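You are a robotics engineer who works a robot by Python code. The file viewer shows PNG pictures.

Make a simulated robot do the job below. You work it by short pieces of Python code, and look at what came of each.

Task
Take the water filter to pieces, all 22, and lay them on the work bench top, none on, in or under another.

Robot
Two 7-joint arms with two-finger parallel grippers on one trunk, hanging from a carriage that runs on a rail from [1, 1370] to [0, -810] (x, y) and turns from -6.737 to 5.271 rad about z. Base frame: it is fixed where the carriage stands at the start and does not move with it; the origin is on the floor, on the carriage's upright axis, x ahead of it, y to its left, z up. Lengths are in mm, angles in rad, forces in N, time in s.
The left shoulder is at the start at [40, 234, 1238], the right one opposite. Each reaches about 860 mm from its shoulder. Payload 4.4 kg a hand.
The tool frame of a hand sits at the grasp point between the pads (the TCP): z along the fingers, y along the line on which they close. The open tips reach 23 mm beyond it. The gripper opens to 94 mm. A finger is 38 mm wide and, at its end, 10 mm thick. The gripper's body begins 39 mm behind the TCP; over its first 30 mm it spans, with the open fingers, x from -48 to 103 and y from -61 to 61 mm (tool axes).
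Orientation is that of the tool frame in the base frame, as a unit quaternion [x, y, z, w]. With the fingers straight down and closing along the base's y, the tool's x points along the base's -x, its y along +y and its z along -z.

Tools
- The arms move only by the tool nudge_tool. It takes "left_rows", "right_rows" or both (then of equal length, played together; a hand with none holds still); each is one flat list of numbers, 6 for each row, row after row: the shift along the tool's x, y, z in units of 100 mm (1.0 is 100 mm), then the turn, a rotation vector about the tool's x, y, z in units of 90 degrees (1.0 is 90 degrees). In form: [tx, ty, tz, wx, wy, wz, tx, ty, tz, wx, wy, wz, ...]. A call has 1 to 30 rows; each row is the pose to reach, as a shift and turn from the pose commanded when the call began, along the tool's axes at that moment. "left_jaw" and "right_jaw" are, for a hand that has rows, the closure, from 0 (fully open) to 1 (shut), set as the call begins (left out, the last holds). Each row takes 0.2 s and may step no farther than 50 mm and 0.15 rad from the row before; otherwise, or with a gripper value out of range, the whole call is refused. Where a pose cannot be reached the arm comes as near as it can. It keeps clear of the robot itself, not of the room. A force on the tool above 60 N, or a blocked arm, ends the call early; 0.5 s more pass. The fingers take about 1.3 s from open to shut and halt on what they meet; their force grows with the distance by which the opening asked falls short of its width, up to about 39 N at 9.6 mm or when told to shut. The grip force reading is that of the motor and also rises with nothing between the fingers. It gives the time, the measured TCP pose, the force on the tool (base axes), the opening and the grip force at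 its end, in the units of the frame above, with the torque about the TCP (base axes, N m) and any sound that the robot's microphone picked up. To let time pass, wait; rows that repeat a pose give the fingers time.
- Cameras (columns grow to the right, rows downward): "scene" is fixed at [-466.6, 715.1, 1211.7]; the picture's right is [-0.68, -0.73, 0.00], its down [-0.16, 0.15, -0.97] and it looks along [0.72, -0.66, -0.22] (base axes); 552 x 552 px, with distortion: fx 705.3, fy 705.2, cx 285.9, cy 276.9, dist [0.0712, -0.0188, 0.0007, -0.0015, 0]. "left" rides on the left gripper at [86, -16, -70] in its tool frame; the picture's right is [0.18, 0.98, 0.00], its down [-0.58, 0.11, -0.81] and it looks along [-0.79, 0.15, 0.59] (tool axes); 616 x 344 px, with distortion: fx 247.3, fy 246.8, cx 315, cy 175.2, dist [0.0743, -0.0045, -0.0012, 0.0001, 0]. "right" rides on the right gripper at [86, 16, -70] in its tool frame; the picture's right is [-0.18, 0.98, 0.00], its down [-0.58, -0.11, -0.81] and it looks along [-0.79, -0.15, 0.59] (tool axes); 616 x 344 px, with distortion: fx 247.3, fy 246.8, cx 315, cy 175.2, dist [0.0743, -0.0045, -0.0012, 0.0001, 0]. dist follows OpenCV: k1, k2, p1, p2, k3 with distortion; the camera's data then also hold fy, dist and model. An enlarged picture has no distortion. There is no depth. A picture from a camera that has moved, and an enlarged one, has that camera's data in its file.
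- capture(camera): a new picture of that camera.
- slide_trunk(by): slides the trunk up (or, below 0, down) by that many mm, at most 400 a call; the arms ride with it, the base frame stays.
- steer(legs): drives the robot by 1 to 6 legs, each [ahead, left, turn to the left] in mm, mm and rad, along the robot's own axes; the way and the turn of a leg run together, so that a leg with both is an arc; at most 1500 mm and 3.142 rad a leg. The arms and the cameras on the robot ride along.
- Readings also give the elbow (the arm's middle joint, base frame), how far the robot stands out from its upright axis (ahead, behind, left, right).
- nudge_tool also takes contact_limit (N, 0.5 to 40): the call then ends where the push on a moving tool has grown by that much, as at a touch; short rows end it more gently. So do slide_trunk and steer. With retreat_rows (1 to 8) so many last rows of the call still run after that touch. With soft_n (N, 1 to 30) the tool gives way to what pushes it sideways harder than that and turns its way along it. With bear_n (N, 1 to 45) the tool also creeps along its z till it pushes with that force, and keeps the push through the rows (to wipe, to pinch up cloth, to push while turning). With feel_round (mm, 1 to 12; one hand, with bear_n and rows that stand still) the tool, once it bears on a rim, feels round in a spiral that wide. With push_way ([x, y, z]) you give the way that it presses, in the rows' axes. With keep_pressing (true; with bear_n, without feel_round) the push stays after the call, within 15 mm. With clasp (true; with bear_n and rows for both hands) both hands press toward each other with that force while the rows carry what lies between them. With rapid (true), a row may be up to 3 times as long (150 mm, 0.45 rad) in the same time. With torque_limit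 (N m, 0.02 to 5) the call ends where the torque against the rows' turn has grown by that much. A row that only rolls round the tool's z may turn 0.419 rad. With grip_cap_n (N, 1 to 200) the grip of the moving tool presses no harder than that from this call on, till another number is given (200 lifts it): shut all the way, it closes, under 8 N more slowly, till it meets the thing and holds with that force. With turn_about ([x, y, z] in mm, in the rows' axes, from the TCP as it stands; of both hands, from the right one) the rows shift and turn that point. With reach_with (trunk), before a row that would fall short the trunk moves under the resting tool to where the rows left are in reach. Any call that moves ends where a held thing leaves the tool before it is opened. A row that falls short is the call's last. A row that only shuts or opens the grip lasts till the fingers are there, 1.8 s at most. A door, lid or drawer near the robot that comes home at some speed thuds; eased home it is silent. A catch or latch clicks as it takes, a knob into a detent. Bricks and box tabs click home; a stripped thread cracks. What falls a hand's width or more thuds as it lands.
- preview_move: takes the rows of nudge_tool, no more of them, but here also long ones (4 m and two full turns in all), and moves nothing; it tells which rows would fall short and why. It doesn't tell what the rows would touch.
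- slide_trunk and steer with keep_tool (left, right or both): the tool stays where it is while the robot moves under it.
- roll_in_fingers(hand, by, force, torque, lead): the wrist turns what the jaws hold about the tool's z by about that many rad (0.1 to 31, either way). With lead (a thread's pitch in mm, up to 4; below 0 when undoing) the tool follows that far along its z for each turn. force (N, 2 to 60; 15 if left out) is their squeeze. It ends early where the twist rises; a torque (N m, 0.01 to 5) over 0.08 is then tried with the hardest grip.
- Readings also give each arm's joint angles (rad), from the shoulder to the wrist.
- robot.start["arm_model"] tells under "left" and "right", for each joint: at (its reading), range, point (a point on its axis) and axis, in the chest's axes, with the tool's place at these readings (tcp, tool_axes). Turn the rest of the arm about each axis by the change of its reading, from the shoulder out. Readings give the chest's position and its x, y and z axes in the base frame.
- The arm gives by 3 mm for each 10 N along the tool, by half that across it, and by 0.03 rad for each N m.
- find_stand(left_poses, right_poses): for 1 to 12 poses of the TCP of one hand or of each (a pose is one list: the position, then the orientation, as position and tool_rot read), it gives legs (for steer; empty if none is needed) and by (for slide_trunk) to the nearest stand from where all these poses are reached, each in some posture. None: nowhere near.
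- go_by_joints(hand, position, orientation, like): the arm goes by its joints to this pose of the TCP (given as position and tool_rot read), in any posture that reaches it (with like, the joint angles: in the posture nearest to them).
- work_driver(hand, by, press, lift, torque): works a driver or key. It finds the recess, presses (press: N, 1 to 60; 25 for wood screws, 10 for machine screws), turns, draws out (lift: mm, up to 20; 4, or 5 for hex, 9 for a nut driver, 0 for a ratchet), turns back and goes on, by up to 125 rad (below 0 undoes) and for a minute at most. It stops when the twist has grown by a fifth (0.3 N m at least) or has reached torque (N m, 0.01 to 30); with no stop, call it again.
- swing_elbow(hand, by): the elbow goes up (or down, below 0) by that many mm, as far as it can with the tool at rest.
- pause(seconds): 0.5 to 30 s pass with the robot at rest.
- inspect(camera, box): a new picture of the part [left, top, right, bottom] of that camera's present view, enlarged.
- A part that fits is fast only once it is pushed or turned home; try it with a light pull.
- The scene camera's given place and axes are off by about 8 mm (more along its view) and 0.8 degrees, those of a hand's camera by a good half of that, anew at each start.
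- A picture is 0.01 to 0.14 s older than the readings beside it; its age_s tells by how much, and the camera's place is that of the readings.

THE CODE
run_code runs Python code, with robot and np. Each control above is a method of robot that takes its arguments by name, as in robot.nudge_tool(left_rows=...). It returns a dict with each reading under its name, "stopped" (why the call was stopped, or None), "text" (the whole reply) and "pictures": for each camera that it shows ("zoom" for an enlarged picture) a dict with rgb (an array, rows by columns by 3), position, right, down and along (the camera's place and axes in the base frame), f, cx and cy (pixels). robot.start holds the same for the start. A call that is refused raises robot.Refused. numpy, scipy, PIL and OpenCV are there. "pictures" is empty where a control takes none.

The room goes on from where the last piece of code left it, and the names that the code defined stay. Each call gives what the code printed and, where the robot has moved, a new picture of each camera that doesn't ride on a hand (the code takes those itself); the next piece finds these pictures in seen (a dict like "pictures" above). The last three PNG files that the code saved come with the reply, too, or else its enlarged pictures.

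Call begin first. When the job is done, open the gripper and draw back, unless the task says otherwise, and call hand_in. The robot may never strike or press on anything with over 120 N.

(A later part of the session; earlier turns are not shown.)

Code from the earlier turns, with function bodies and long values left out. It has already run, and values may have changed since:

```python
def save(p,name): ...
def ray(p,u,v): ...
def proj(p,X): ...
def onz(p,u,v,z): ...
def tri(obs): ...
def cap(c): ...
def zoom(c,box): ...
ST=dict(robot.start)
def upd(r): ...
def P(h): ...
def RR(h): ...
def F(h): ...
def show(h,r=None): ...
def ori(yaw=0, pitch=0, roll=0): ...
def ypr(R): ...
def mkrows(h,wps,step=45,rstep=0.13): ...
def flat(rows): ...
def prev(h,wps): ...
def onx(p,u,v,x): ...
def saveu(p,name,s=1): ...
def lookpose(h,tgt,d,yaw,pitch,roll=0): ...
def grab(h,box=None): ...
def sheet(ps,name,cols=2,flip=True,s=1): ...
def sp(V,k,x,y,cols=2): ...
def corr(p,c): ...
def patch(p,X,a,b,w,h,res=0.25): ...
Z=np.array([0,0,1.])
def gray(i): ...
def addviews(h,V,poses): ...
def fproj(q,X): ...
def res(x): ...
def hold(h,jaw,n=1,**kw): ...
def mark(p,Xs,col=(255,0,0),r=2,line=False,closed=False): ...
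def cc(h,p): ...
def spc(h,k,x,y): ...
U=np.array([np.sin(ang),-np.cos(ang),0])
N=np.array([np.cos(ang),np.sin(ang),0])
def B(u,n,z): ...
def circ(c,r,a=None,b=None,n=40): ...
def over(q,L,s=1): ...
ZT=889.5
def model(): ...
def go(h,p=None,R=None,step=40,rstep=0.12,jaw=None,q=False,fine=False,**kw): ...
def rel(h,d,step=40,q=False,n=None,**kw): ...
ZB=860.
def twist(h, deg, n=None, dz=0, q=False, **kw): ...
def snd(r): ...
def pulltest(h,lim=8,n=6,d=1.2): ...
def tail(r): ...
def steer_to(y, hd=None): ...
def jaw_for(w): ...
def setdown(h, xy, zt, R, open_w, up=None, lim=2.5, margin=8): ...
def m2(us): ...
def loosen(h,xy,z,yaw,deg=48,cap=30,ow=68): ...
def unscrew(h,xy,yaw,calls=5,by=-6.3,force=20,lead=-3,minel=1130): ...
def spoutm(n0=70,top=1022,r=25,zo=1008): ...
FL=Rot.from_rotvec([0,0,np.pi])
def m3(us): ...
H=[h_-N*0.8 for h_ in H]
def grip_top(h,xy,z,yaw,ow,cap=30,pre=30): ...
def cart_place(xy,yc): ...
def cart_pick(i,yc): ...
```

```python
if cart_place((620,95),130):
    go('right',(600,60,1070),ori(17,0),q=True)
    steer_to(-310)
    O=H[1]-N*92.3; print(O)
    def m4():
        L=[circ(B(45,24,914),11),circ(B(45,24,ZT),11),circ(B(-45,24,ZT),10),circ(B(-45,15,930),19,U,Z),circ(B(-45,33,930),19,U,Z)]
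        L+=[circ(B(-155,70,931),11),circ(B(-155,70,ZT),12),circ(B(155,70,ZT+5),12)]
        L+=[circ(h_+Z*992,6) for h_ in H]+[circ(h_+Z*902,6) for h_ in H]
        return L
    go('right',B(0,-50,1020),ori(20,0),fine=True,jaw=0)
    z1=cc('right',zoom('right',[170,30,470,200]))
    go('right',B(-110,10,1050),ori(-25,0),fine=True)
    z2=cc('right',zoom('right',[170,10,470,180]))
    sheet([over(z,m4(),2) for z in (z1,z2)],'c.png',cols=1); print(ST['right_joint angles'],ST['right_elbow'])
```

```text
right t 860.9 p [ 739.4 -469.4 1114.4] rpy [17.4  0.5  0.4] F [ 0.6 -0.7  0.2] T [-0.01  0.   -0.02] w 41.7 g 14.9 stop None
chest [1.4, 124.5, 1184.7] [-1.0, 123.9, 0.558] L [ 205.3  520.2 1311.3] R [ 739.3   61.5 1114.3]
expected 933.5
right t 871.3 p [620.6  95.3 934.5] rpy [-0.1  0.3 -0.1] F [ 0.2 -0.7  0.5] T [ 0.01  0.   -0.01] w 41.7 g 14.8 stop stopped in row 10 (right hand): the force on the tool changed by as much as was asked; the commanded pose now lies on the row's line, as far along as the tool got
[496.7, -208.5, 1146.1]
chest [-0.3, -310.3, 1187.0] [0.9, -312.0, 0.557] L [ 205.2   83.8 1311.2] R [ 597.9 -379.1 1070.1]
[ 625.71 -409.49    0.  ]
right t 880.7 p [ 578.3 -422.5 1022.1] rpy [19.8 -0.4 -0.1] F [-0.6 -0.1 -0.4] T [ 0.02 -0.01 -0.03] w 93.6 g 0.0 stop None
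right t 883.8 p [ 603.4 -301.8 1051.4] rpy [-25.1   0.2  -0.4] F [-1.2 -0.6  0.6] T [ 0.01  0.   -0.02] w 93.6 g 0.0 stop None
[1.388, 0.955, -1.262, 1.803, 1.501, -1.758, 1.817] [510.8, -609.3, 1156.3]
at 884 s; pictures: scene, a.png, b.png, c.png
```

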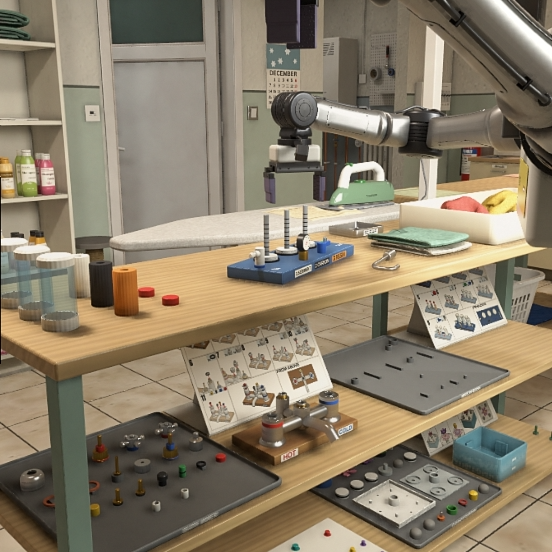

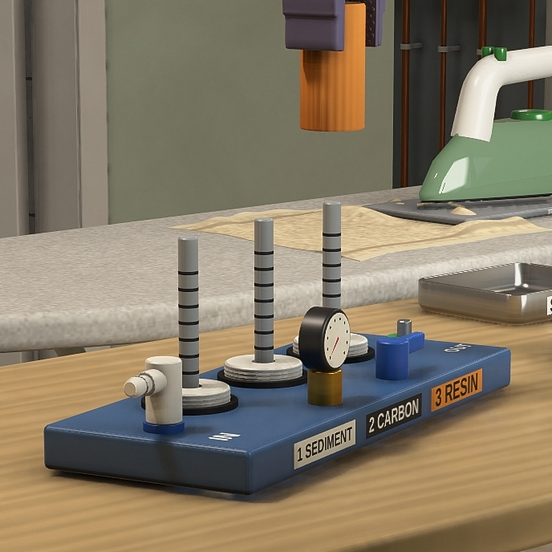

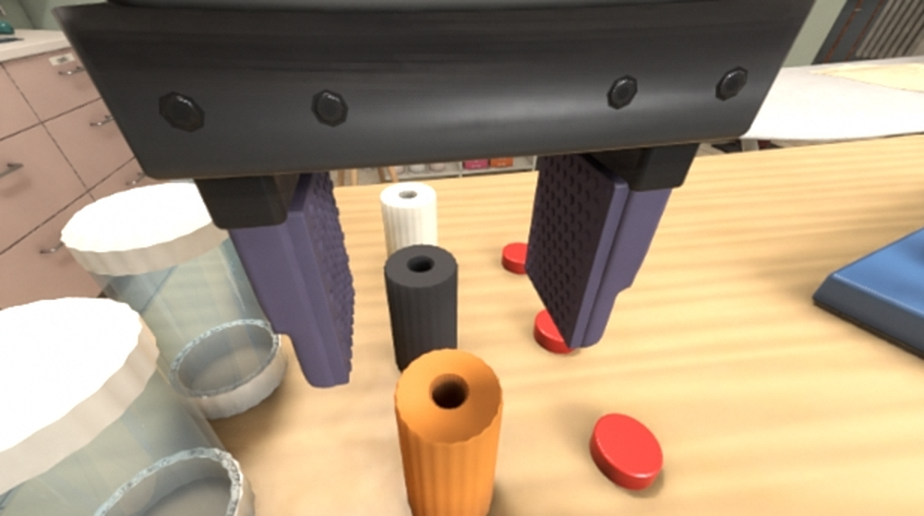

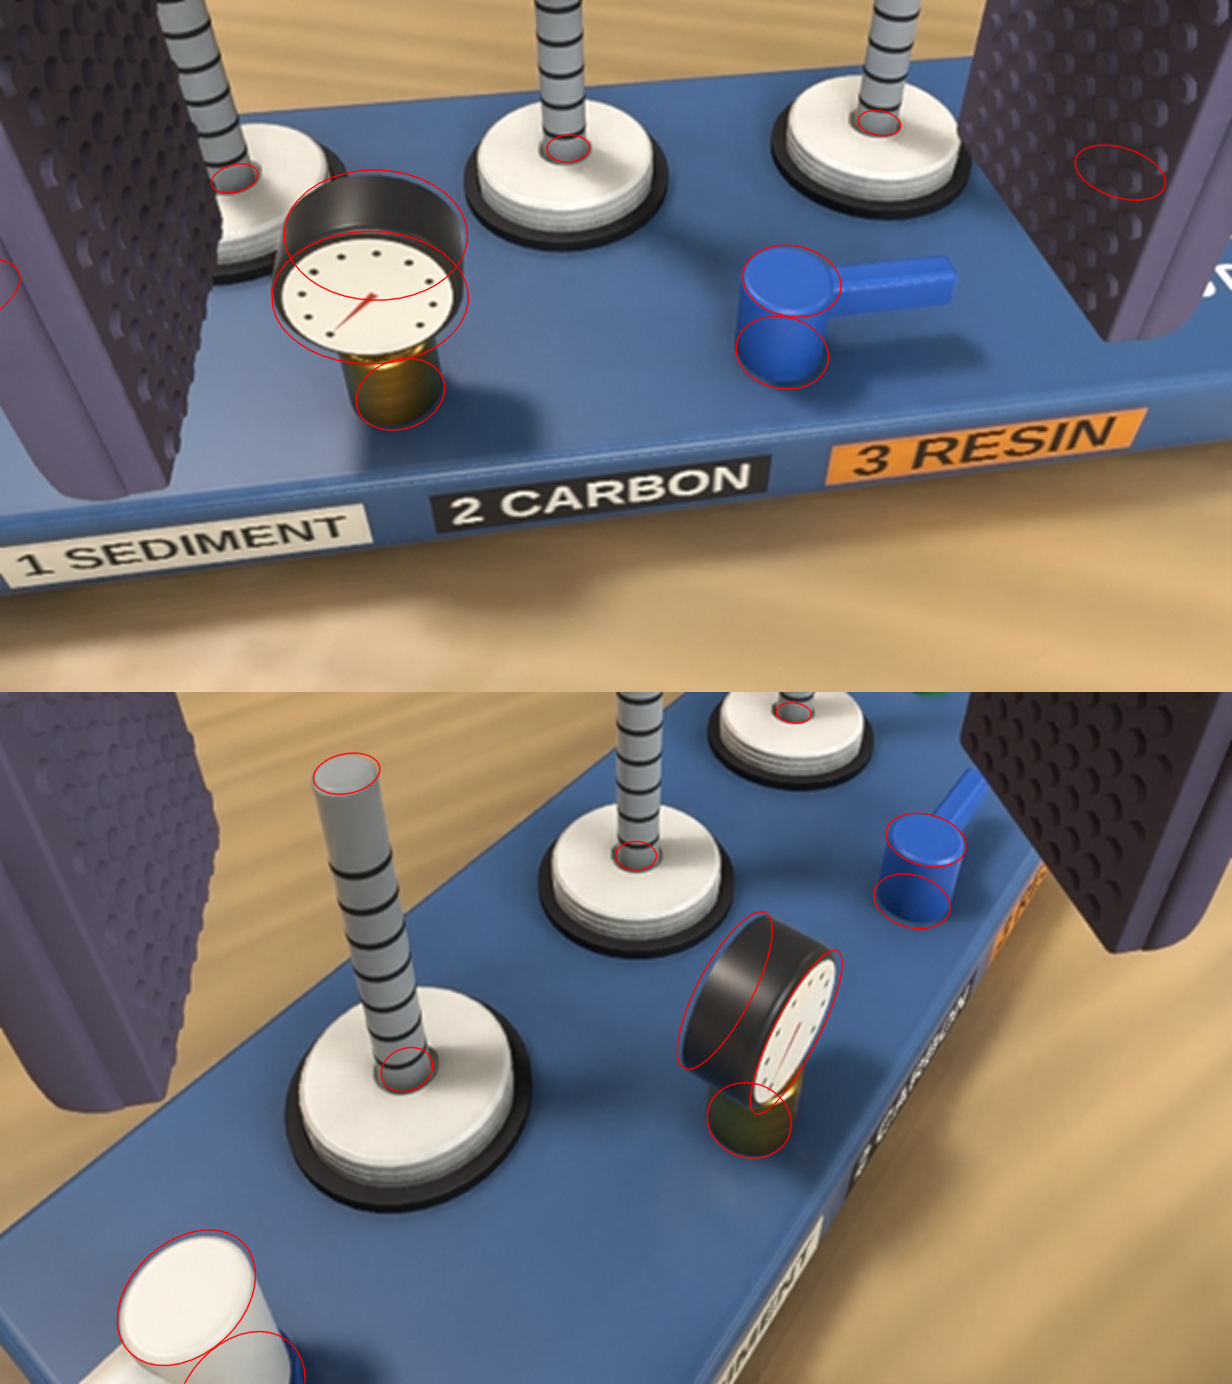

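```python
GP=B(-45.3,24,0)
go('right',GP+Z*1040,ori(17.3,0),jaw=jaw_for(54),q=True)
if grip_top('right',GP,941,17.3,54,cap=25,pre=45):
    print(pulltest('right',lim=11,n=10,d=1.0)); show('right')
save(zoom('scene',[230,190,340,300]),'a.png'); saveu(cap('right'),'b.png',1.5)
```

```text
right t 893.4 p [ 634.7 -359.1  939.9] rpy [17.2 -0.  -0.1] F [ 1.3 -1.3 -0.2] T [0.03 0.   0.05] w 36.5 g 22.4 stop None
  z 939.9 F [ 3.1 -1.1  0.5]
  z 939.9 F [ 1.3 -3.5 -1.7]
  z 939.9 F [ 1.6 -1.1 -4.2]
   >> heard: pop
  z 944.4 F [ 0.5 -1.1 -0.3]
  z 944.7 F [-1.4 -0.9 -2.4]
  z 945.5 F [-1.   0.7 -0.9]
  z 947.3 F [-0.3  0.  -0.8]
  z 948.0 F [ 0.3  0.  -0.2]
  z 949.6 F [ 0.1  0.3 -1.1]
  z 949.3 F [ 0.2  0.8 -0.4]
(True, 10.0)
right t 899.0 p [ 636.4 -359.7  949.3] rpy [17.4  0.1 -0.1] F [ 0.2  0.8 -0.4] T [0.   0.01 0.03] w 36.5 g 23.0 stop None
at 899 s; pictures: scene, a.png, b.png
```

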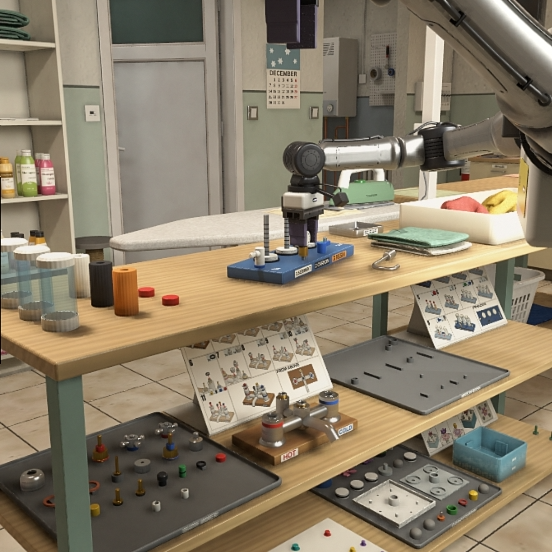

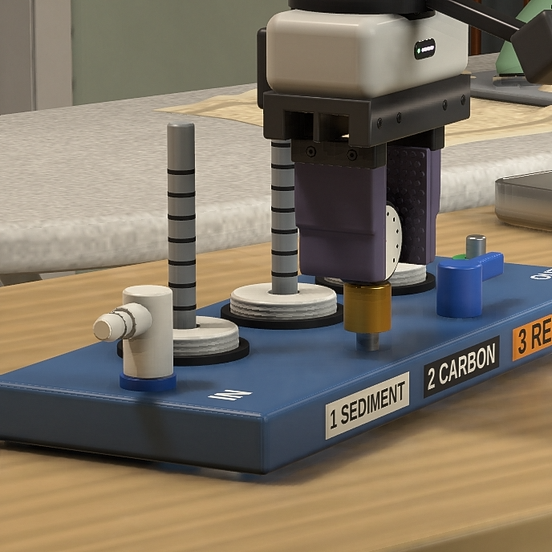

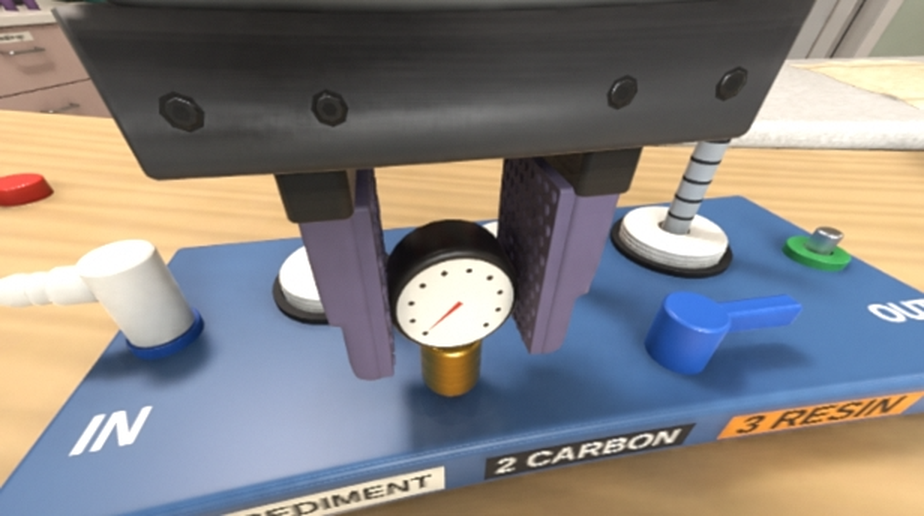

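```python
r=rel('right',(0,0,25),step=4,contact_limit=4); snd(r)
go('right',B(-45,-20,1080),ori(17,0),q=True,step=25)
steer_to(180)
setdown('right',(535,130),ZB+50.5,ori(0,0),56,up=70); print(ST['right_elbow'])
saveu(cap('right'),'b.png',1.5)
go('right',(560,100,1070),ori(17,0),q=True)
steer_to(-370)
LP=B(45,24,0)
go('right',LP+Z*1030,ori(17.3,0),jaw=jaw_for(40),q=True,fine=True)
z1=cc('right',zoom('right',[170,0,470,170])); sheet([over(z1,m4(),2)],'c.png',cols=1)
```

```text
right t 900.8 p [ 635.4 -359.   974.8] rpy [17.2  0.1 -0.1] F [ 0.8  1.3 -0.5] T [-0.01  0.02  0.  ] w 36.5 g 23.0 stop None
chest [1.0, 191.4, 1190.6] [1.9, 189.8, 0.562] L [ 203.1  586.5 1311.9] R [ 596.2  133.  1079.5]
expected 910.5
right t 912.7 p [535.  129.  909.6] rpy [0.  0.2 0. ] F [-0.9  0.7 -0.1] T [0. 0. 0.] w 36.5 g 22.5 stop stopped in row 9 (right hand): the force on the tool changed by as much as was asked; the commanded pose now lies on the row's line, as far along as the tool got
[470.4, -192.0, 1142.6]
chest [-0.7, -367.0, 1192.7] [-3.8, -366.8, 0.571] L [ 199.    30.8 1310.6] R [ 558.8 -451.3 1067.9]
at 922 s; pictures: scene, b.png, c.png
```

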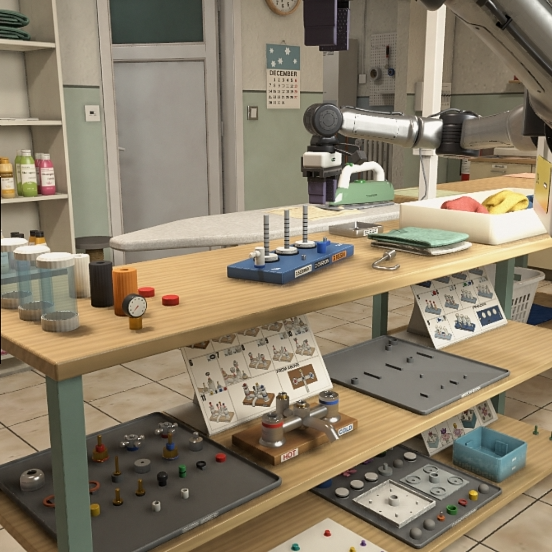

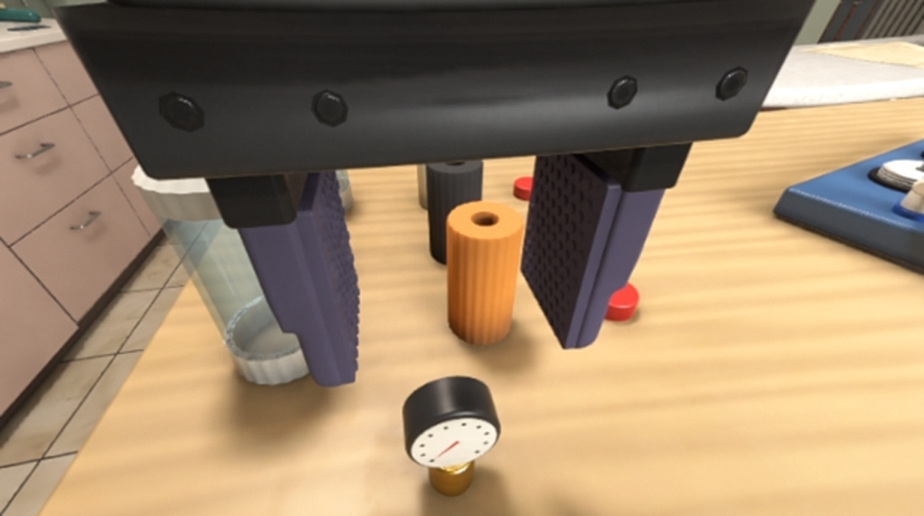

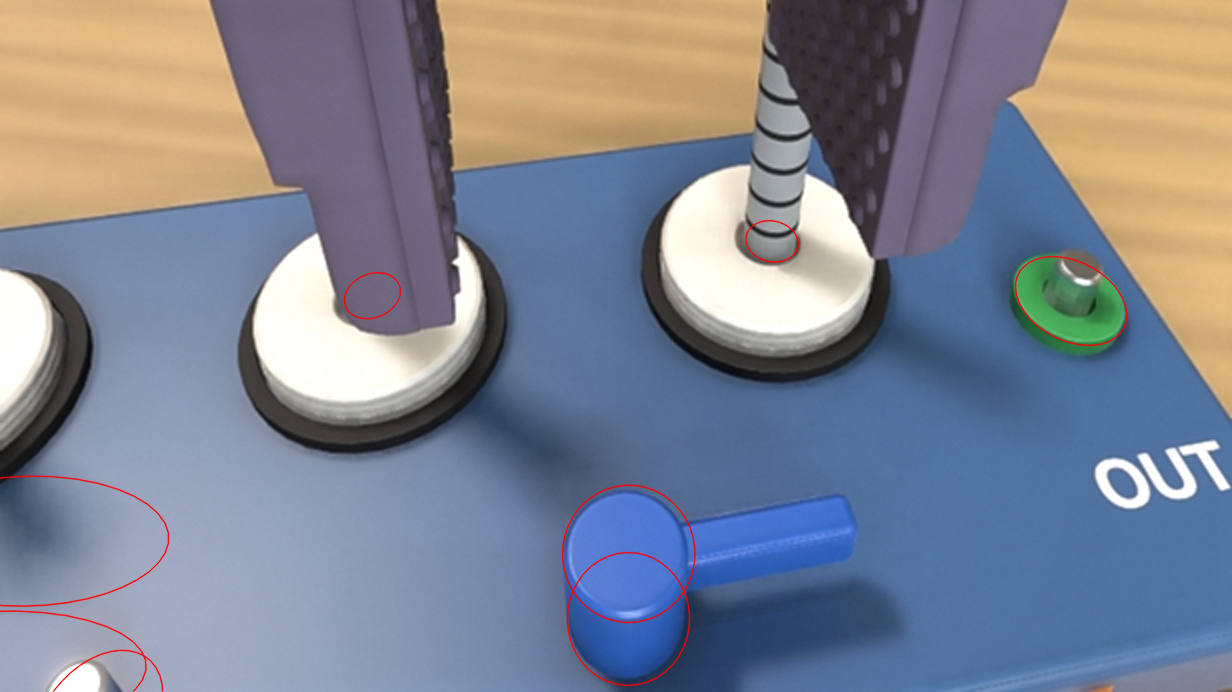

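```python
go('right',B(45,-30,1080),ori(17.3,0),q=True,jaw=jaw_for(32))
steer_to(-510)
Rr=ori(107.3,85)*FL; zr_=Rr.apply([0,0,1]); Rl=ori(-72.7,5)
def rodG(i): return H[i]+Z*968-zr_*17
wps=[(B(150,0,1080),Rl),(B(180,70,1060),Rr),(rodG(2)-zr_*45+Z*40,Rr),(rodG(2)-zr_*45,Rr),(rodG(2),Rr),(rodG(2)+Z*60,Rr),(rodG(1),Rr),(rodG(0),Rr)]
r=prev('right',wps)
go('right',*wps[0]); go('right',*wps[1]); go('right',*wps[2]); print(ST['right_elbow'],ST['right_joint angles'])
save(zoom('scene',[290,110,552,290]),'a.png')
```

```text
chest [-1.4, -509.2, 1191.8] [-2.0, -510.5, 0.569] L [ 199.7 -111.  1310.2] R [ 610.1 -602.6 1079.2]
every row is in reach
right t 928.6 p [ 670.  -552.5 1080.6] rpy [-72.6   4.9   0.1] F [0.  0.7 0.7] T [-0.02 -0.02  0.03] w 32.2 g 0.0 stop None
right t 932.5 p [ 746.  -560.4 1061. ] rpy [-71.9 -84.8   1. ] F [-0.5 -0.6  0.4] T [0.02 0.   0.03] w 32.2 g 0.1 stop None
right t 933.5 p [ 758.7 -529.5 1012.5] rpy [-71.6 -84.9   1.2] F [0.1 0.3 0.3] T [-0.03  0.01  0.  ] w 32.2 g 0.1 stop None
[496.7, -777.3, 1052.3] [0.939, 0.806, -0.672, 0.794, 2.473, -1.499, 1.55]
at 933 s; pictures: scene, a.png
```

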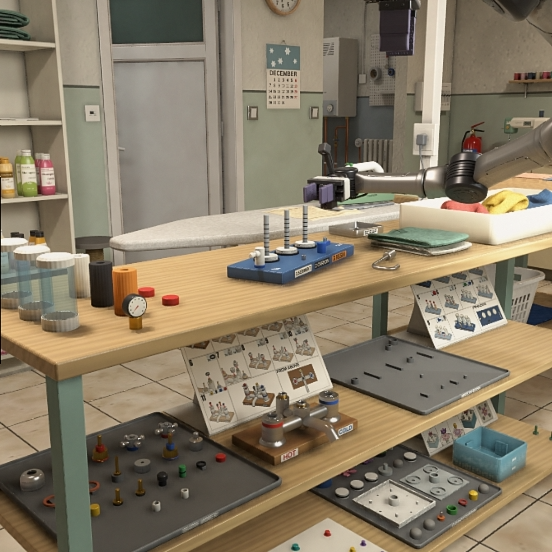

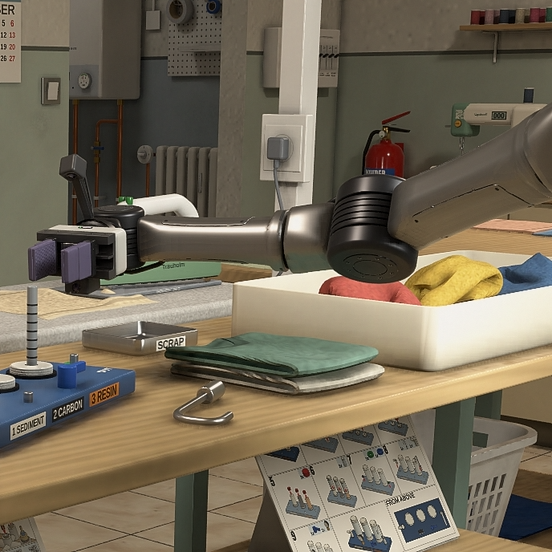

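```python
upd(robot.swing_elbow(hand='right',by=50)); print(ST['right_elbow'],ST['right_joint angles'])
def rodm(i): return [circ(H[i]+Z*992,6),circ(H[i]+Z*902,6),np.array([H[i]+Z*902,H[i]+Z*992])]
go('right',rodG(2)-zr_*45,Rr,step=12,fine=True,contact_limit=5); print(ST['right_elbow'])
z=cc('right',zoom('right',[170,20,470,190])); save(over(z,rodm(2),2),'b.png')
save(zoom('scene',[290,110,552,290]),'a.png')
```

```text
[501.6, -789.5, 1086.9] [1.089, 0.885, -1.121, 0.789, 2.82, -1.433, 1.421]
right t 937.8 p [ 758.9 -527.2  974.2] rpy [-70.8 -84.9   1.4] F [-0.6 -0.2  0.5] T [-0.01  0.   -0.02] w 32.2 g 0.1 stop None
[501.8, -766.9, 1056.7]
at 938 s; pictures: scene, b.png, a.png
```

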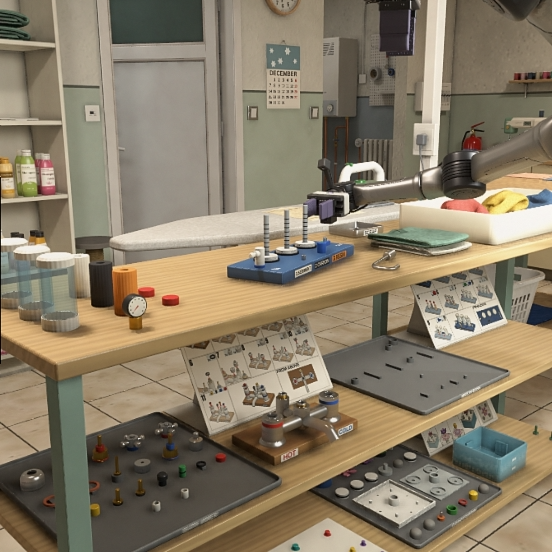

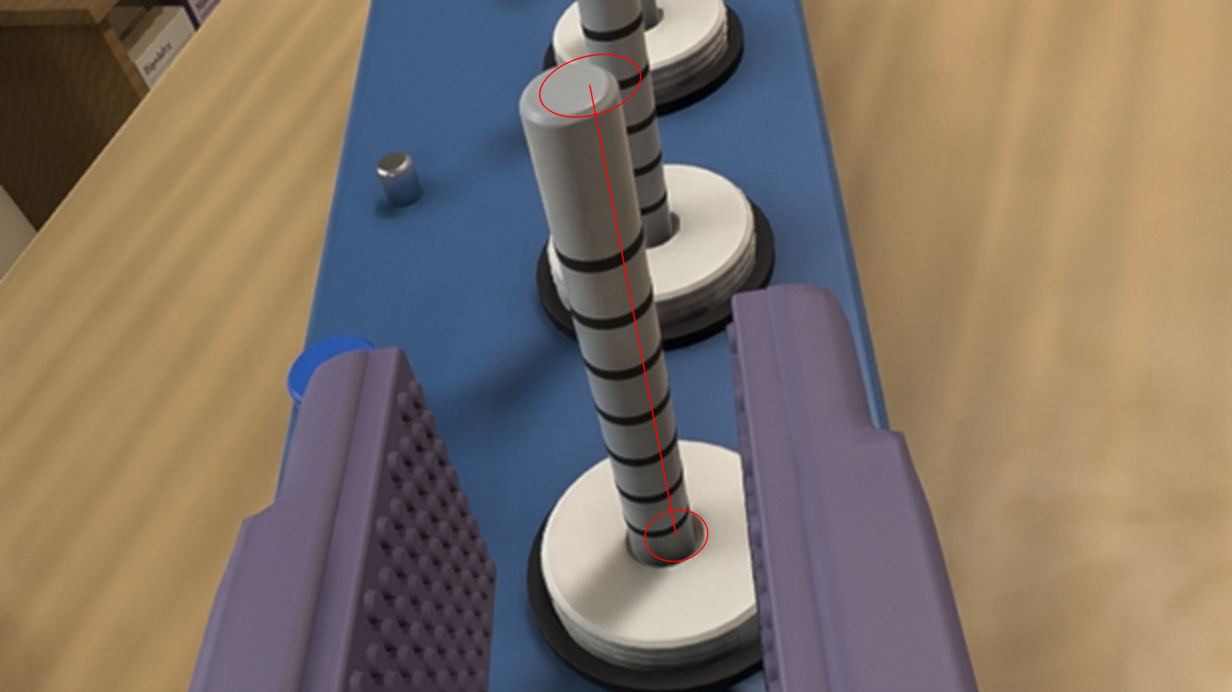

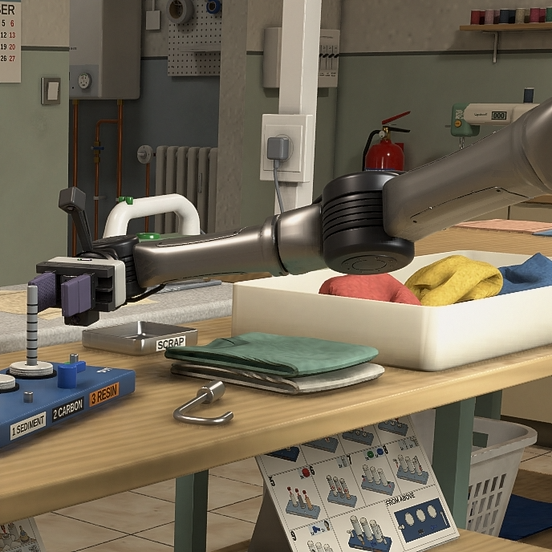

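```python
X=onz(z,285.3,45.3,992); print(X,H[2])
def rod_grip(X):
    G=np.array([X[0],X[1],968])-zr_*16.5
    r=go('right',G,Rr,step=10,contact_limit=3)
    if r['stopped']: return False
    hold('right',1,grip_cap_n=20); upd(robot.pause(seconds=0.5)); show('right')
    ok,_=pulltest('right',lim=10,n=7,d=1.0); return ok
print(rod_grip(X))
save(zoom('scene',[260,170,370,280]),'a.png'); save(zoom('right',[170,20,470,190]),'b.png')
```

```text
[ 738.36 -469.72  992.  ] [ 740.24 -468.44    0.  ]
right t 940.1 p [ 744.3 -485.2  969.8] rpy [-71.8 -84.8   0.9] F [ 0.4 -0.1 -0.1] T [-0.01  0.02  0.01] w 32.2 g 0.2 stop None
right t 942.3 p [ 745.4 -484.5  970.7] rpy [-68.1 -84.9   5.2] F [3.  1.4 1. ] T [ 0.07 -0.28 -0.07] w 10.6 g 18.8 stop None
  z 971.0 F [3.7 0.8 1.2]
  z 971.3 F [4.2 0.5 0.5]
  z 972.3 F [ 2.4  1.5 -0.8]
  z 972.4 F [3.2 1.1 0. ]
  z 974.2 F [ 4.   0.8 -0.2]
  z 976.5 F [ 3.6  1.  -0.7]
  z 976.4 F [ 4.   0.3 -0.7]
True
at 946 s; pictures: scene, a.png, b.png
```

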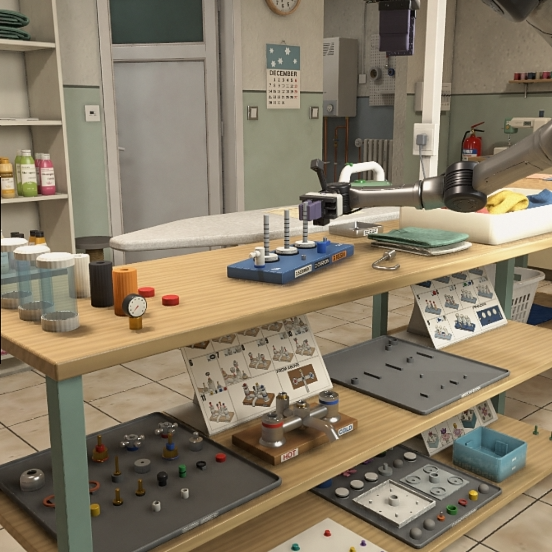

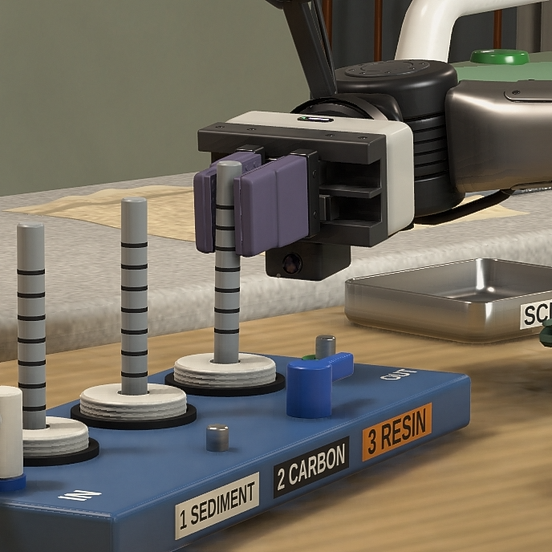

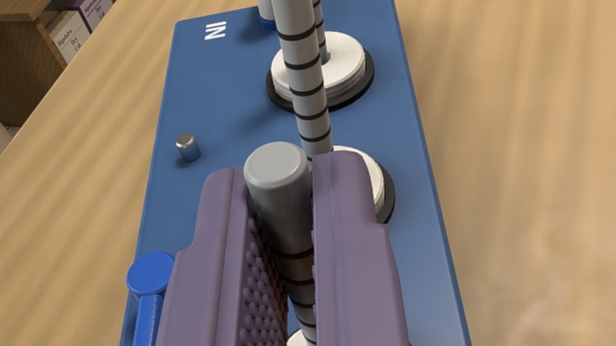

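```python
def rod_out():
    f=F('right').copy(); f[2]=0
    if np.linalg.norm(f)>2: rel('right',f*0.45,step=2)
    r=rel('right',(0,0,45),step=4,contact_limit=5); snd(r)
    save(zoom('scene',[240,150,370,280]),'a.png')
    return not r['stopped']
if rod_out():
    go('right',P('right')+Z*110,Rr,step=25,q=True)
    go('right',(700,-480,1110),Rl,rstep=0.1,q=True)
    go('right',(720,-440,1110),ori(0,5),rstep=0.12); print(ST['right_elbow'],ST['right_joint angles'])
    saveu(cap('right'),'b.png',1.5); save(zoom('scene',[250,120,350,220]),'c.png')
```

```text
right t 946.7 p [ 745.1 -485.6  977.1] rpy [-70.9 -84.7   2. ] F [ 0.6 -0.3  0.9] T [ 0.03 -0.06 -0.03] w 10.6 g 18.4 stop None
right t 949.5 p [ 745.5 -484.8 1019.7] rpy [-72.9 -85.   -0.1] F [-0.3 -0.1  0.3] T [-0.01 -0.01 -0.03] w 10.6 g 18.9 stop None
right t 958.4 p [ 719.  -438.5 1111.1] rpy [-0.1  4.9  0.2] F [-0.6  0.1  0. ] T [-0.03  0.   -0.01] w 10.6 g 17.9 stop None
[533.2, -708.2, 1210.8] [1.613, 0.717, -1.407, 1.25, 1.466, -1.719, 1.091]
at 958 s; pictures: scene, a.png, b.png, c.png
```

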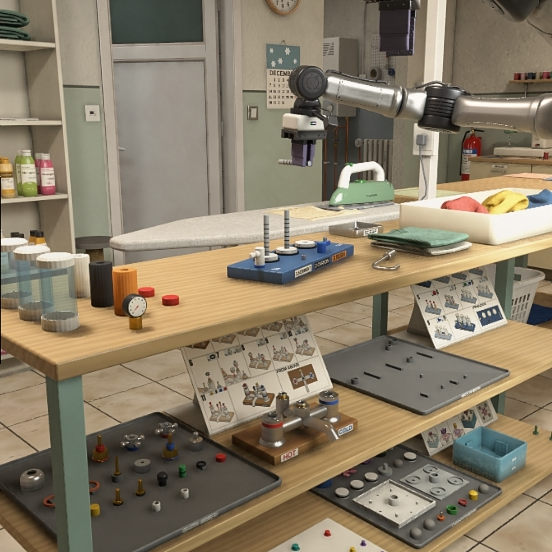

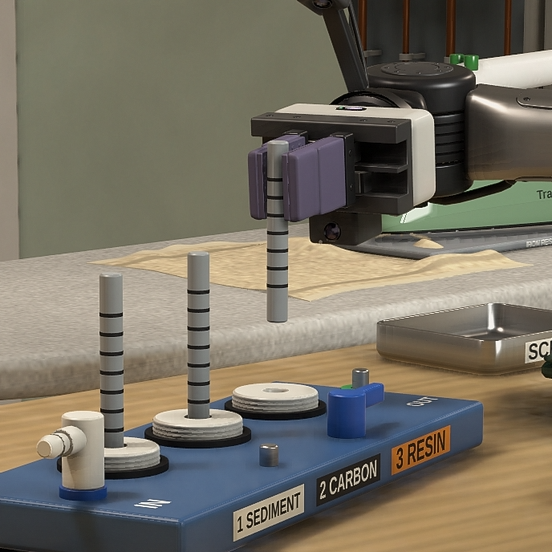

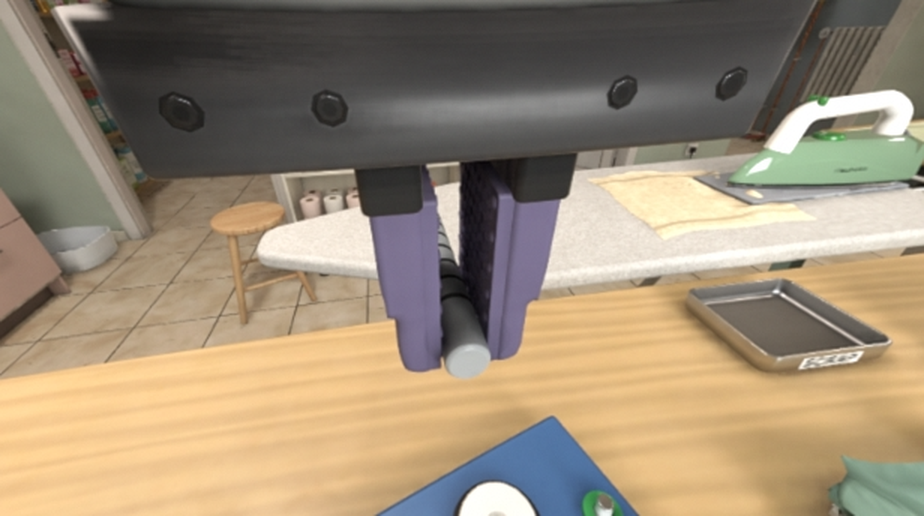

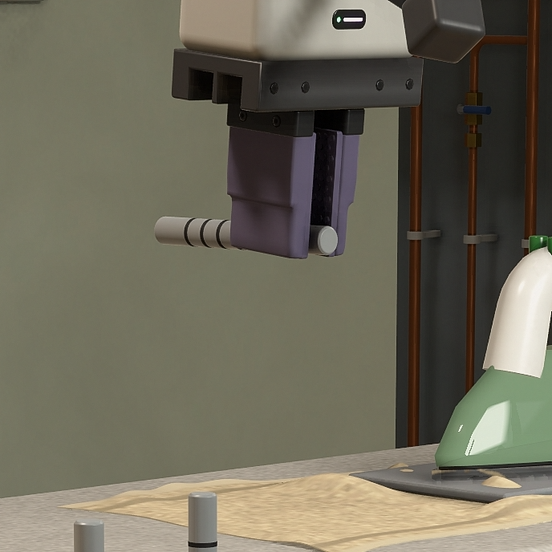

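```python
def rod_place(xy,yc):
    steer_to(yc)
    ok=setdown('right',xy,884.6,ori(0,5),20,up=None,lim=2)
    if ok:
        upd(robot.pause(seconds=1.0)); rel('right',(0,0,20),step=5,q=True); rel('right',(0,0,50),step=20,q=True)
        z1=cc('right',cap('right')); upd(robot.pause(seconds=2.0)); z2=cc('right',cap('right')); sheet([z1,z2],'b.png',cols=1,s=1.5)
    return ok
rod_place((730,-55),-20)
```

```text
chest [-1.0, -24.9, 1192.4] [-1.3, -21.3, 0.564] L [ 200.8  374.2 1310.5] R [ 721.    44.  1110.1]
expected 884.6
right t 970.3 p [731.  -54.1 884.2] rpy [0.  4.9 0. ] F [0.4 0.5 0.4] T [0.04 0.04 0.03] w 10.6 g 18.9 stop stopped in row 9 (right hand): the force on the tool changed by as much as was asked; the commanded pose now lies on the row's line, as far along as the tool got
at 977 s; pictures: scene, b.png
```

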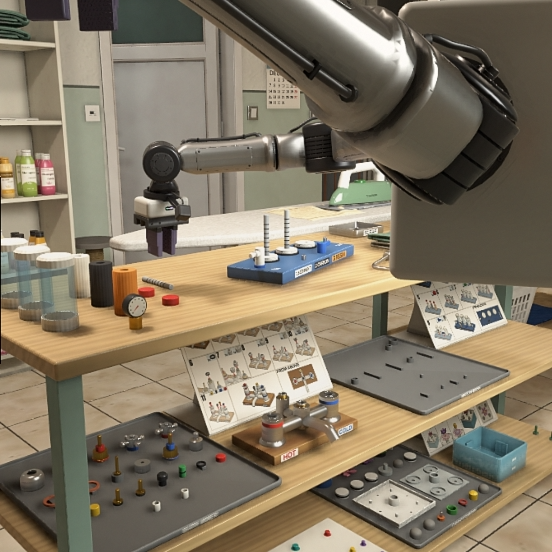

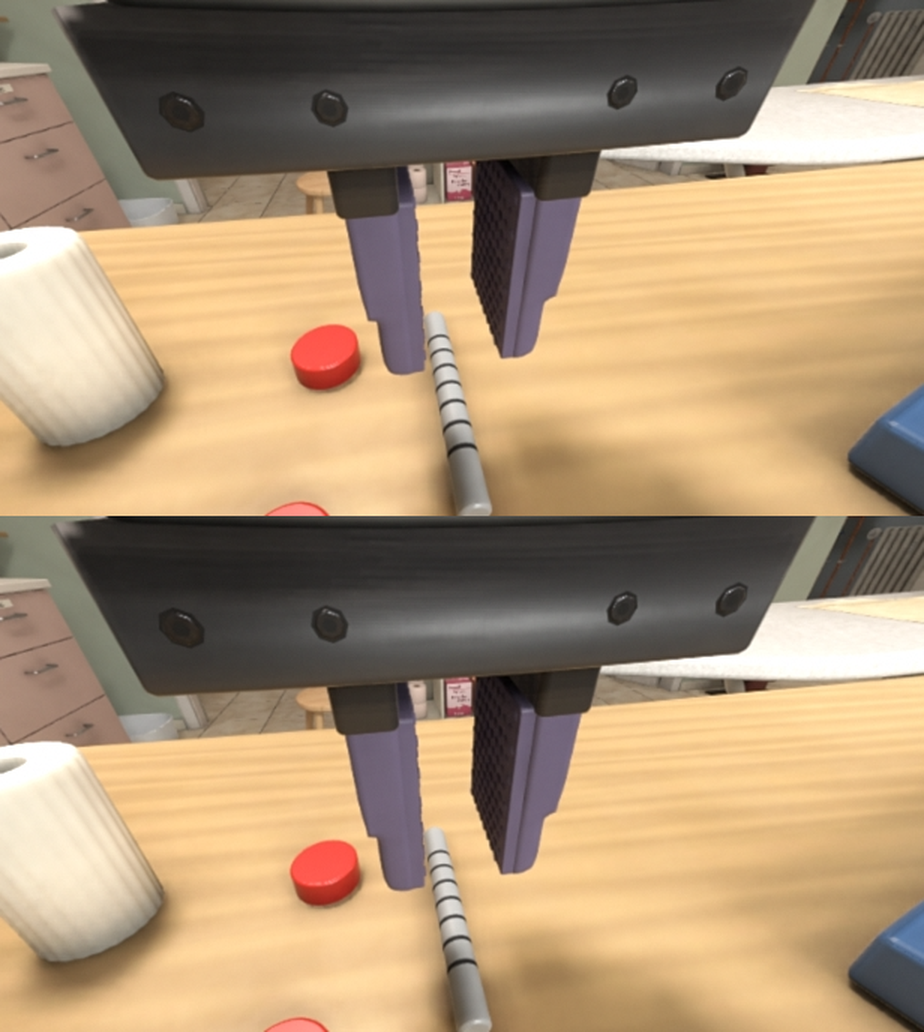

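```python
def rod_pick(i,yc):
    go('right',(P('right')[0]-30,P('right')[1],1090),ori(0,5),q=True,jaw=jaw_for(32))
    steer_to(yc)
    p=rodG(i)-zr_*45
    go('right',(p[0]-40,p[1],1090),Rl,q=True)
    go('right',(p[0],p[1],1060),Rr,q=True)
    upd(robot.swing_elbow(hand='right',by=50))
    r=go('right',p,Rr,step=12,fine=True,contact_limit=5); print(ST['right_elbow'],ST['right_joint angles'])
    if r['stopped']: return False
    z=cc('right',zoom('right',[170,20,470,190])); save(over(z,rodm(i),2),'c.png')
    return rod_grip(H[i]-N*0.5)
print(rod_pick(1,-450))
save(zoom('right',[170,20,470,190]),'b.png')
```

```text
chest [-0.3, -453.9, 1196.1] [-0.4, -454.4, 0.562] L [ 201.3  -56.7 1312.7] R [ 700.1 -488.  1089.3]
right t 992.2 p [ 732.2 -441.1  973.6] rpy [-74.4 -84.7  -1.8] F [0.7 0.  0.1] T [0.02 0.01 0.  ] w 31.7 g 0.0 stop None
[485.6, -730.8, 1046.1] [0.906, 0.834, -0.887, 0.92, 2.646, -1.333, 1.454]
right t 994.5 p [ 717.4 -398.1  969.9] rpy [-76.8 -85.   -4. ] F [ 0.3 -0.4 -0.2] T [ 0.02 -0.03  0.02] w 31.7 g 0.1 stop None
right t 996.3 p [ 718.7 -398.1  969.2] rpy [-72.5 -85.2   0.3] F [-0.3  0.1  0.3] T [-0.01  0.04  0.01] w 10.6 g 17.8 stop None
  z 970.4 F [-0.5  0.6 -0.7]
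  z 971.9 F [ 0.5 -0.4  0. ]
  z 973.2 F [0.3 0.5 0.6]
  z 972.0 F [-0.5  0.3 -0.4]
  z 974.0 F [ 0.2 -0.8 -0.2]
  z 975.3 F [ 0.1 -0.5  1.1]
  z 975.3 F [-0.1  0.1  0.1]
True
at 1000 s; pictures: scene, c.png, b.png
```

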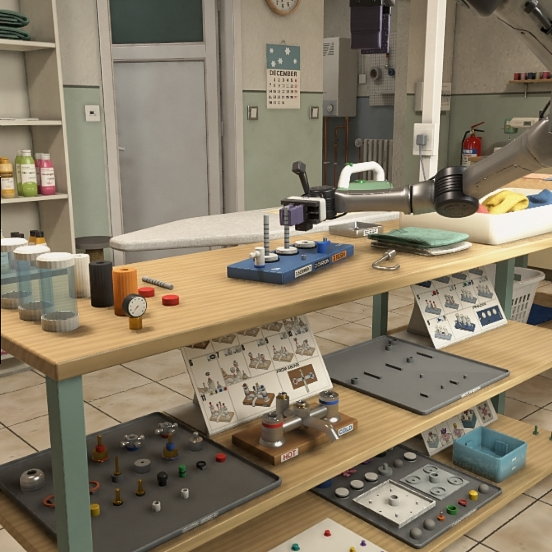

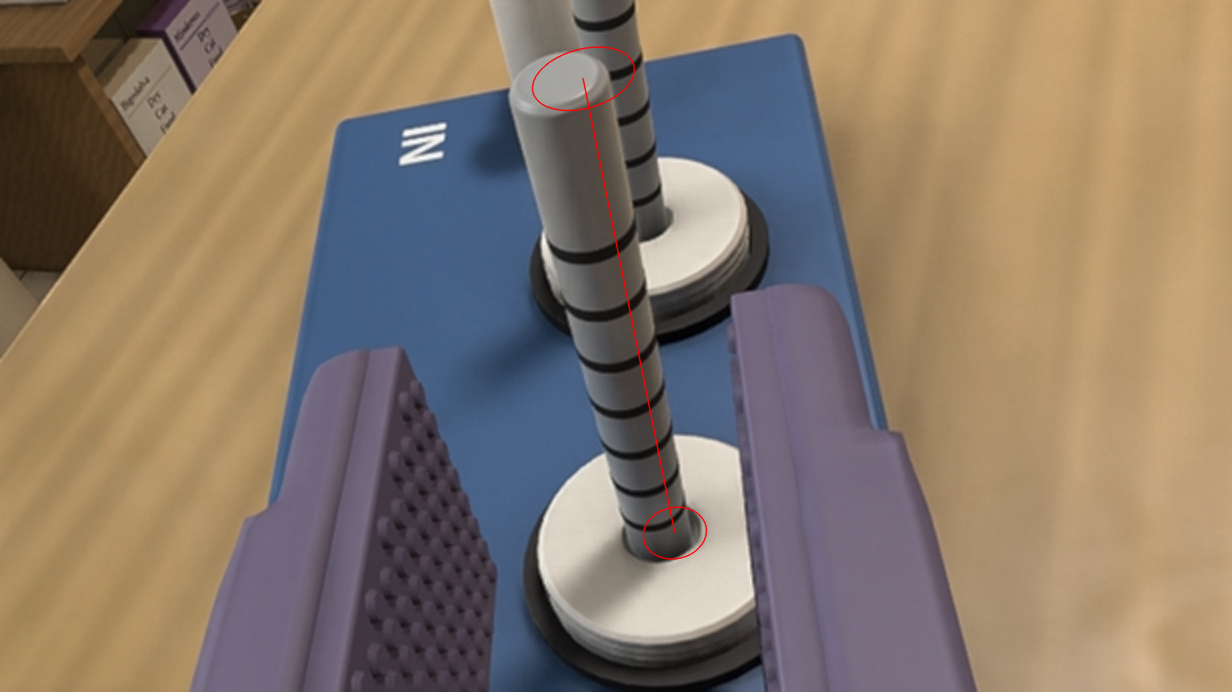

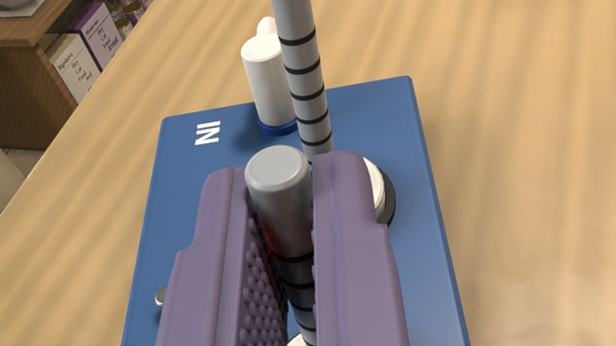

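```python
def rod_turn():
    go('right',P('right')+Z*110,Rr,step=25,q=True)
    p=P('right'); go('right',(p[0]-30,p[1],1110),Rl,rstep=0.1,q=True)
    go('right',(710,p[1]+30,1110),ori(0,5),rstep=0.12); print(ST['right_elbow'])
if rod_out():
    rod_turn()
    if rod_place((730,-100),-30):
        print(rod_pick(0,-390))
        save(zoom('right',[170,20,470,190]),'c.png')
```

```text
right t 1002.7 p [ 718.5 -398.6 1020.9] rpy [-72.7 -85.1   0.1] F [-0.1  0.1  0.2] T [-0.02 -0.03 -0.01] w 10.6 g 17.7 stop None
right t 1010.6 p [ 710.3 -366.  1110.7] rpy [ 0.2  4.7 -0.2] F [ 0.4  0.5 -0.1] T [-0.02  0.    0.01] w 10.6 g 17.3 stop None
[535.6, -644.4, 1215.7]
chest [0.5, -31.9, 1194.7] [-1.8, -32.0, 0.566] L [ 200.4  365.8 1312.3] R [ 710.5   56.  1109.7]
expected 884.6
right t 1022.0 p [ 728.  -101.2  885. ] rpy [-0.1  4.9  0. ] F [0.7 0.3 0.4] T [-0.01 -0.01  0.  ] w 10.6 g 17.8 stop stopped in row 9 (right hand): the force on the tool changed by as much as was asked; the commanded pose now lies on the row's line, as far along as the tool got
chest [0.9, -394.2, 1197.7] [4.5, -392.6, 0.563] L [ 203.     2.  1311.3] R [ 699.1 -467.6 1090.9]
right t 1044.4 p [ 705.9 -356.   973.5] rpy [-75.  -85.2  -2.6] F [-1.   0.4 -0.4] T [ 0.   -0.01  0.03] w 31.8 g 0.1 stop None
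[477.6, -679.4, 1030.0] [0.822, 0.827, -0.796, 1.072, 2.581, -1.236, 1.513]
right t 1046.7 p [ 688.7 -310.9  968.5] rpy [-72.5 -84.8   0.1] F [ 0.  -0.9  0. ] T [-0.01 -0.01 -0.01] w 31.8 g 0.0 stop None
right t 1048.7 p [ 689.9 -310.4  968.9] rpy [-69.5 -84.7   3.1] F [1.5 0.9 0.4] T [ 0.04 -0.05 -0.03] w 10.6 g 19.2 stop None
  z 970.5 F [ 0.4  1.  -0.1]
  z 970.6 F [ 0.9 -0.2  0.9]
  z 970.9 F [0.  1.  0.2]
  z 974.4 F [-0.9  0.9 -1.1]
  z 973.1 F [-0.3  0.1 -0.2]
  z 976.5 F [-0.1 -0.4  0.3]
  z 976.8 F [ 0.1  0.2 -0.4]
True
at 1052 s; pictures: scene, a.png, b.png, c.png
```

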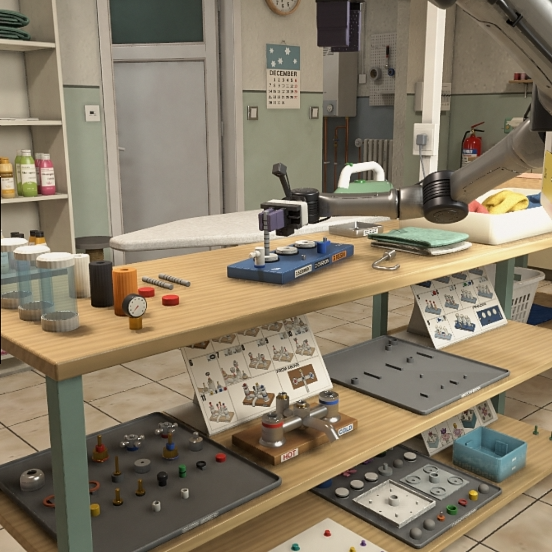

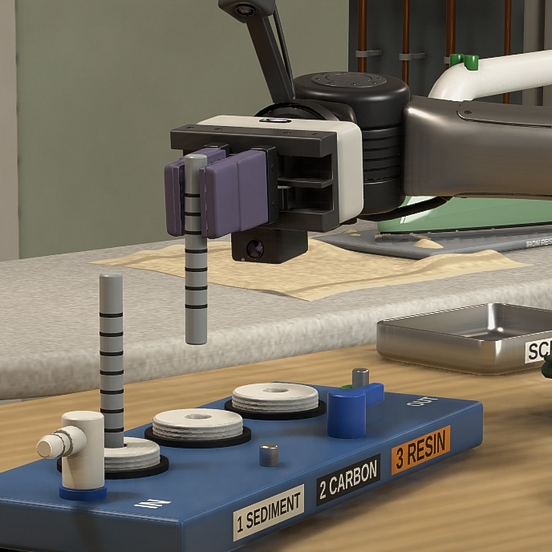

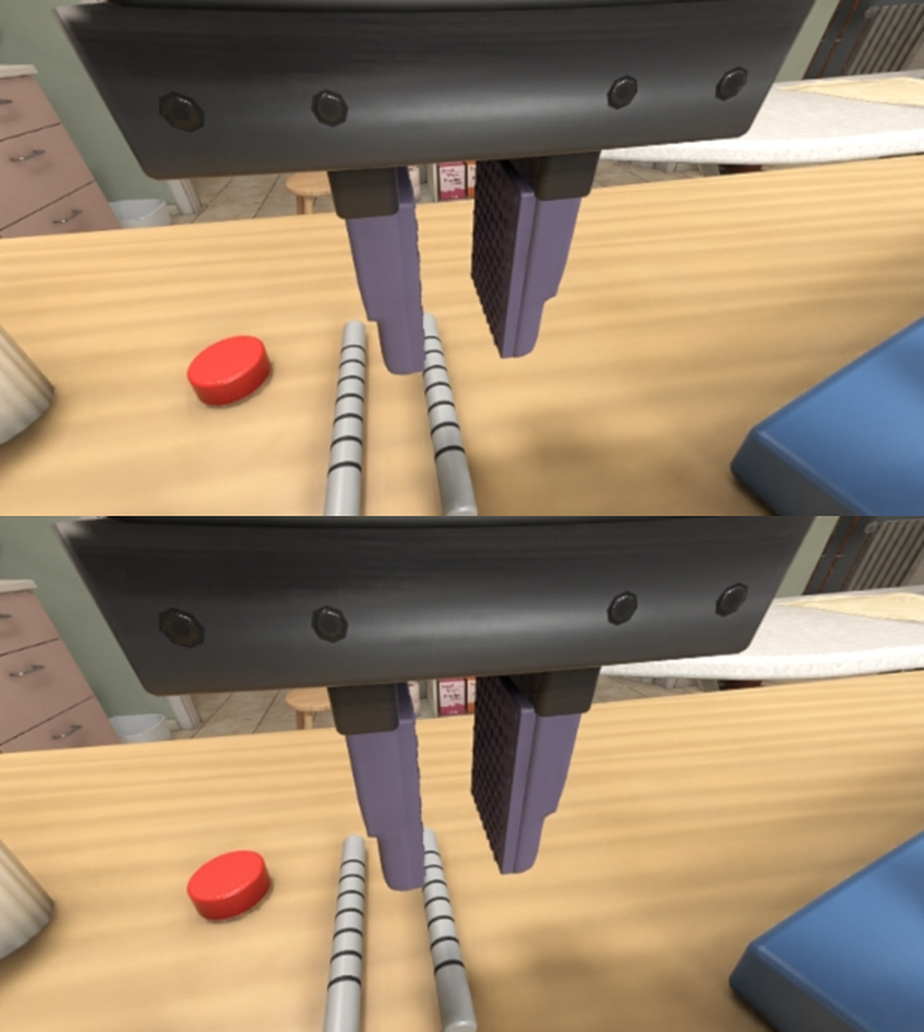

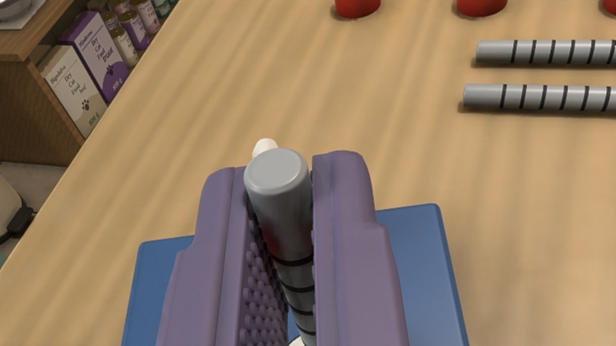

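```python
if rod_out():
    rod_turn()
    if rod_place((732,-146),-70):
        go('right',(700,-150,1020),ori(0,0),q=True,jaw=jaw_for(40))
        steer_to(-370)
        go('right',LP+Z*975,ori(-72.7,0),fine=True); print(ST['right_elbow'],ST['right_joint angles'])
        z1=cc('right',zoom('right',[170,0,470,170])); sheet([over(z1,m4()[:2],2)],'c.png',cols=1)
```

```text
right t 1054.9 p [ 690.5 -312.1 1021.3] rpy [-70.8 -84.7   1.9] F [0.8 0.2 0.4] T [0.   0.01 0.01] w 10.6 g 19.3 stop None
right t 1062.5 p [ 709.3 -282.1 1110.1] rpy [ 0.1  5.2 -0. ] F [0.2 0.1 0.9] T [0.   0.   0.02] w 10.6 g 19.9 stop None
[535.0, -563.0, 1215.7]
chest [-0.0, -69.8, 1196.6] [1.0, -70.1, 0.554] L [ 203.9  324.5 1311. ] R [ 708.9   34.4 1110.3]
expected 884.6
right t 1075.0 p [ 729.1 -146.4  885.4] rpy [-0.   5.2  0.1] F [ 0.1 -0.7 -1.2] T [ 0.03  0.01 -0.01] w 10.6 g 19.6 stop stopped in row 12 (right hand): the force on the tool changed by as much as was asked; the commanded pose now lies on the row's line, as far along as the tool got
chest [-0.1, -368.2, 1211.1] [0.2, -370.1, 0.556] L [ 206.    28.4 1311.1] R [ 696.9 -449.  1019.2]
right t 1089.3 p [ 660.1 -444.2  975.3] rpy [-72.8  -0.2   0. ] F [-0.9  0.6  0.3] T [-0.02  0.02  0.01] w 39.6 g 0.1 stop None
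[486.4, -718.1, 1153.5] [1.278, 1.103, -1.363, 1.66, 1.436, -1.525, 2.367]
at 1089 s; pictures: scene, a.png, b.png, c.png
```

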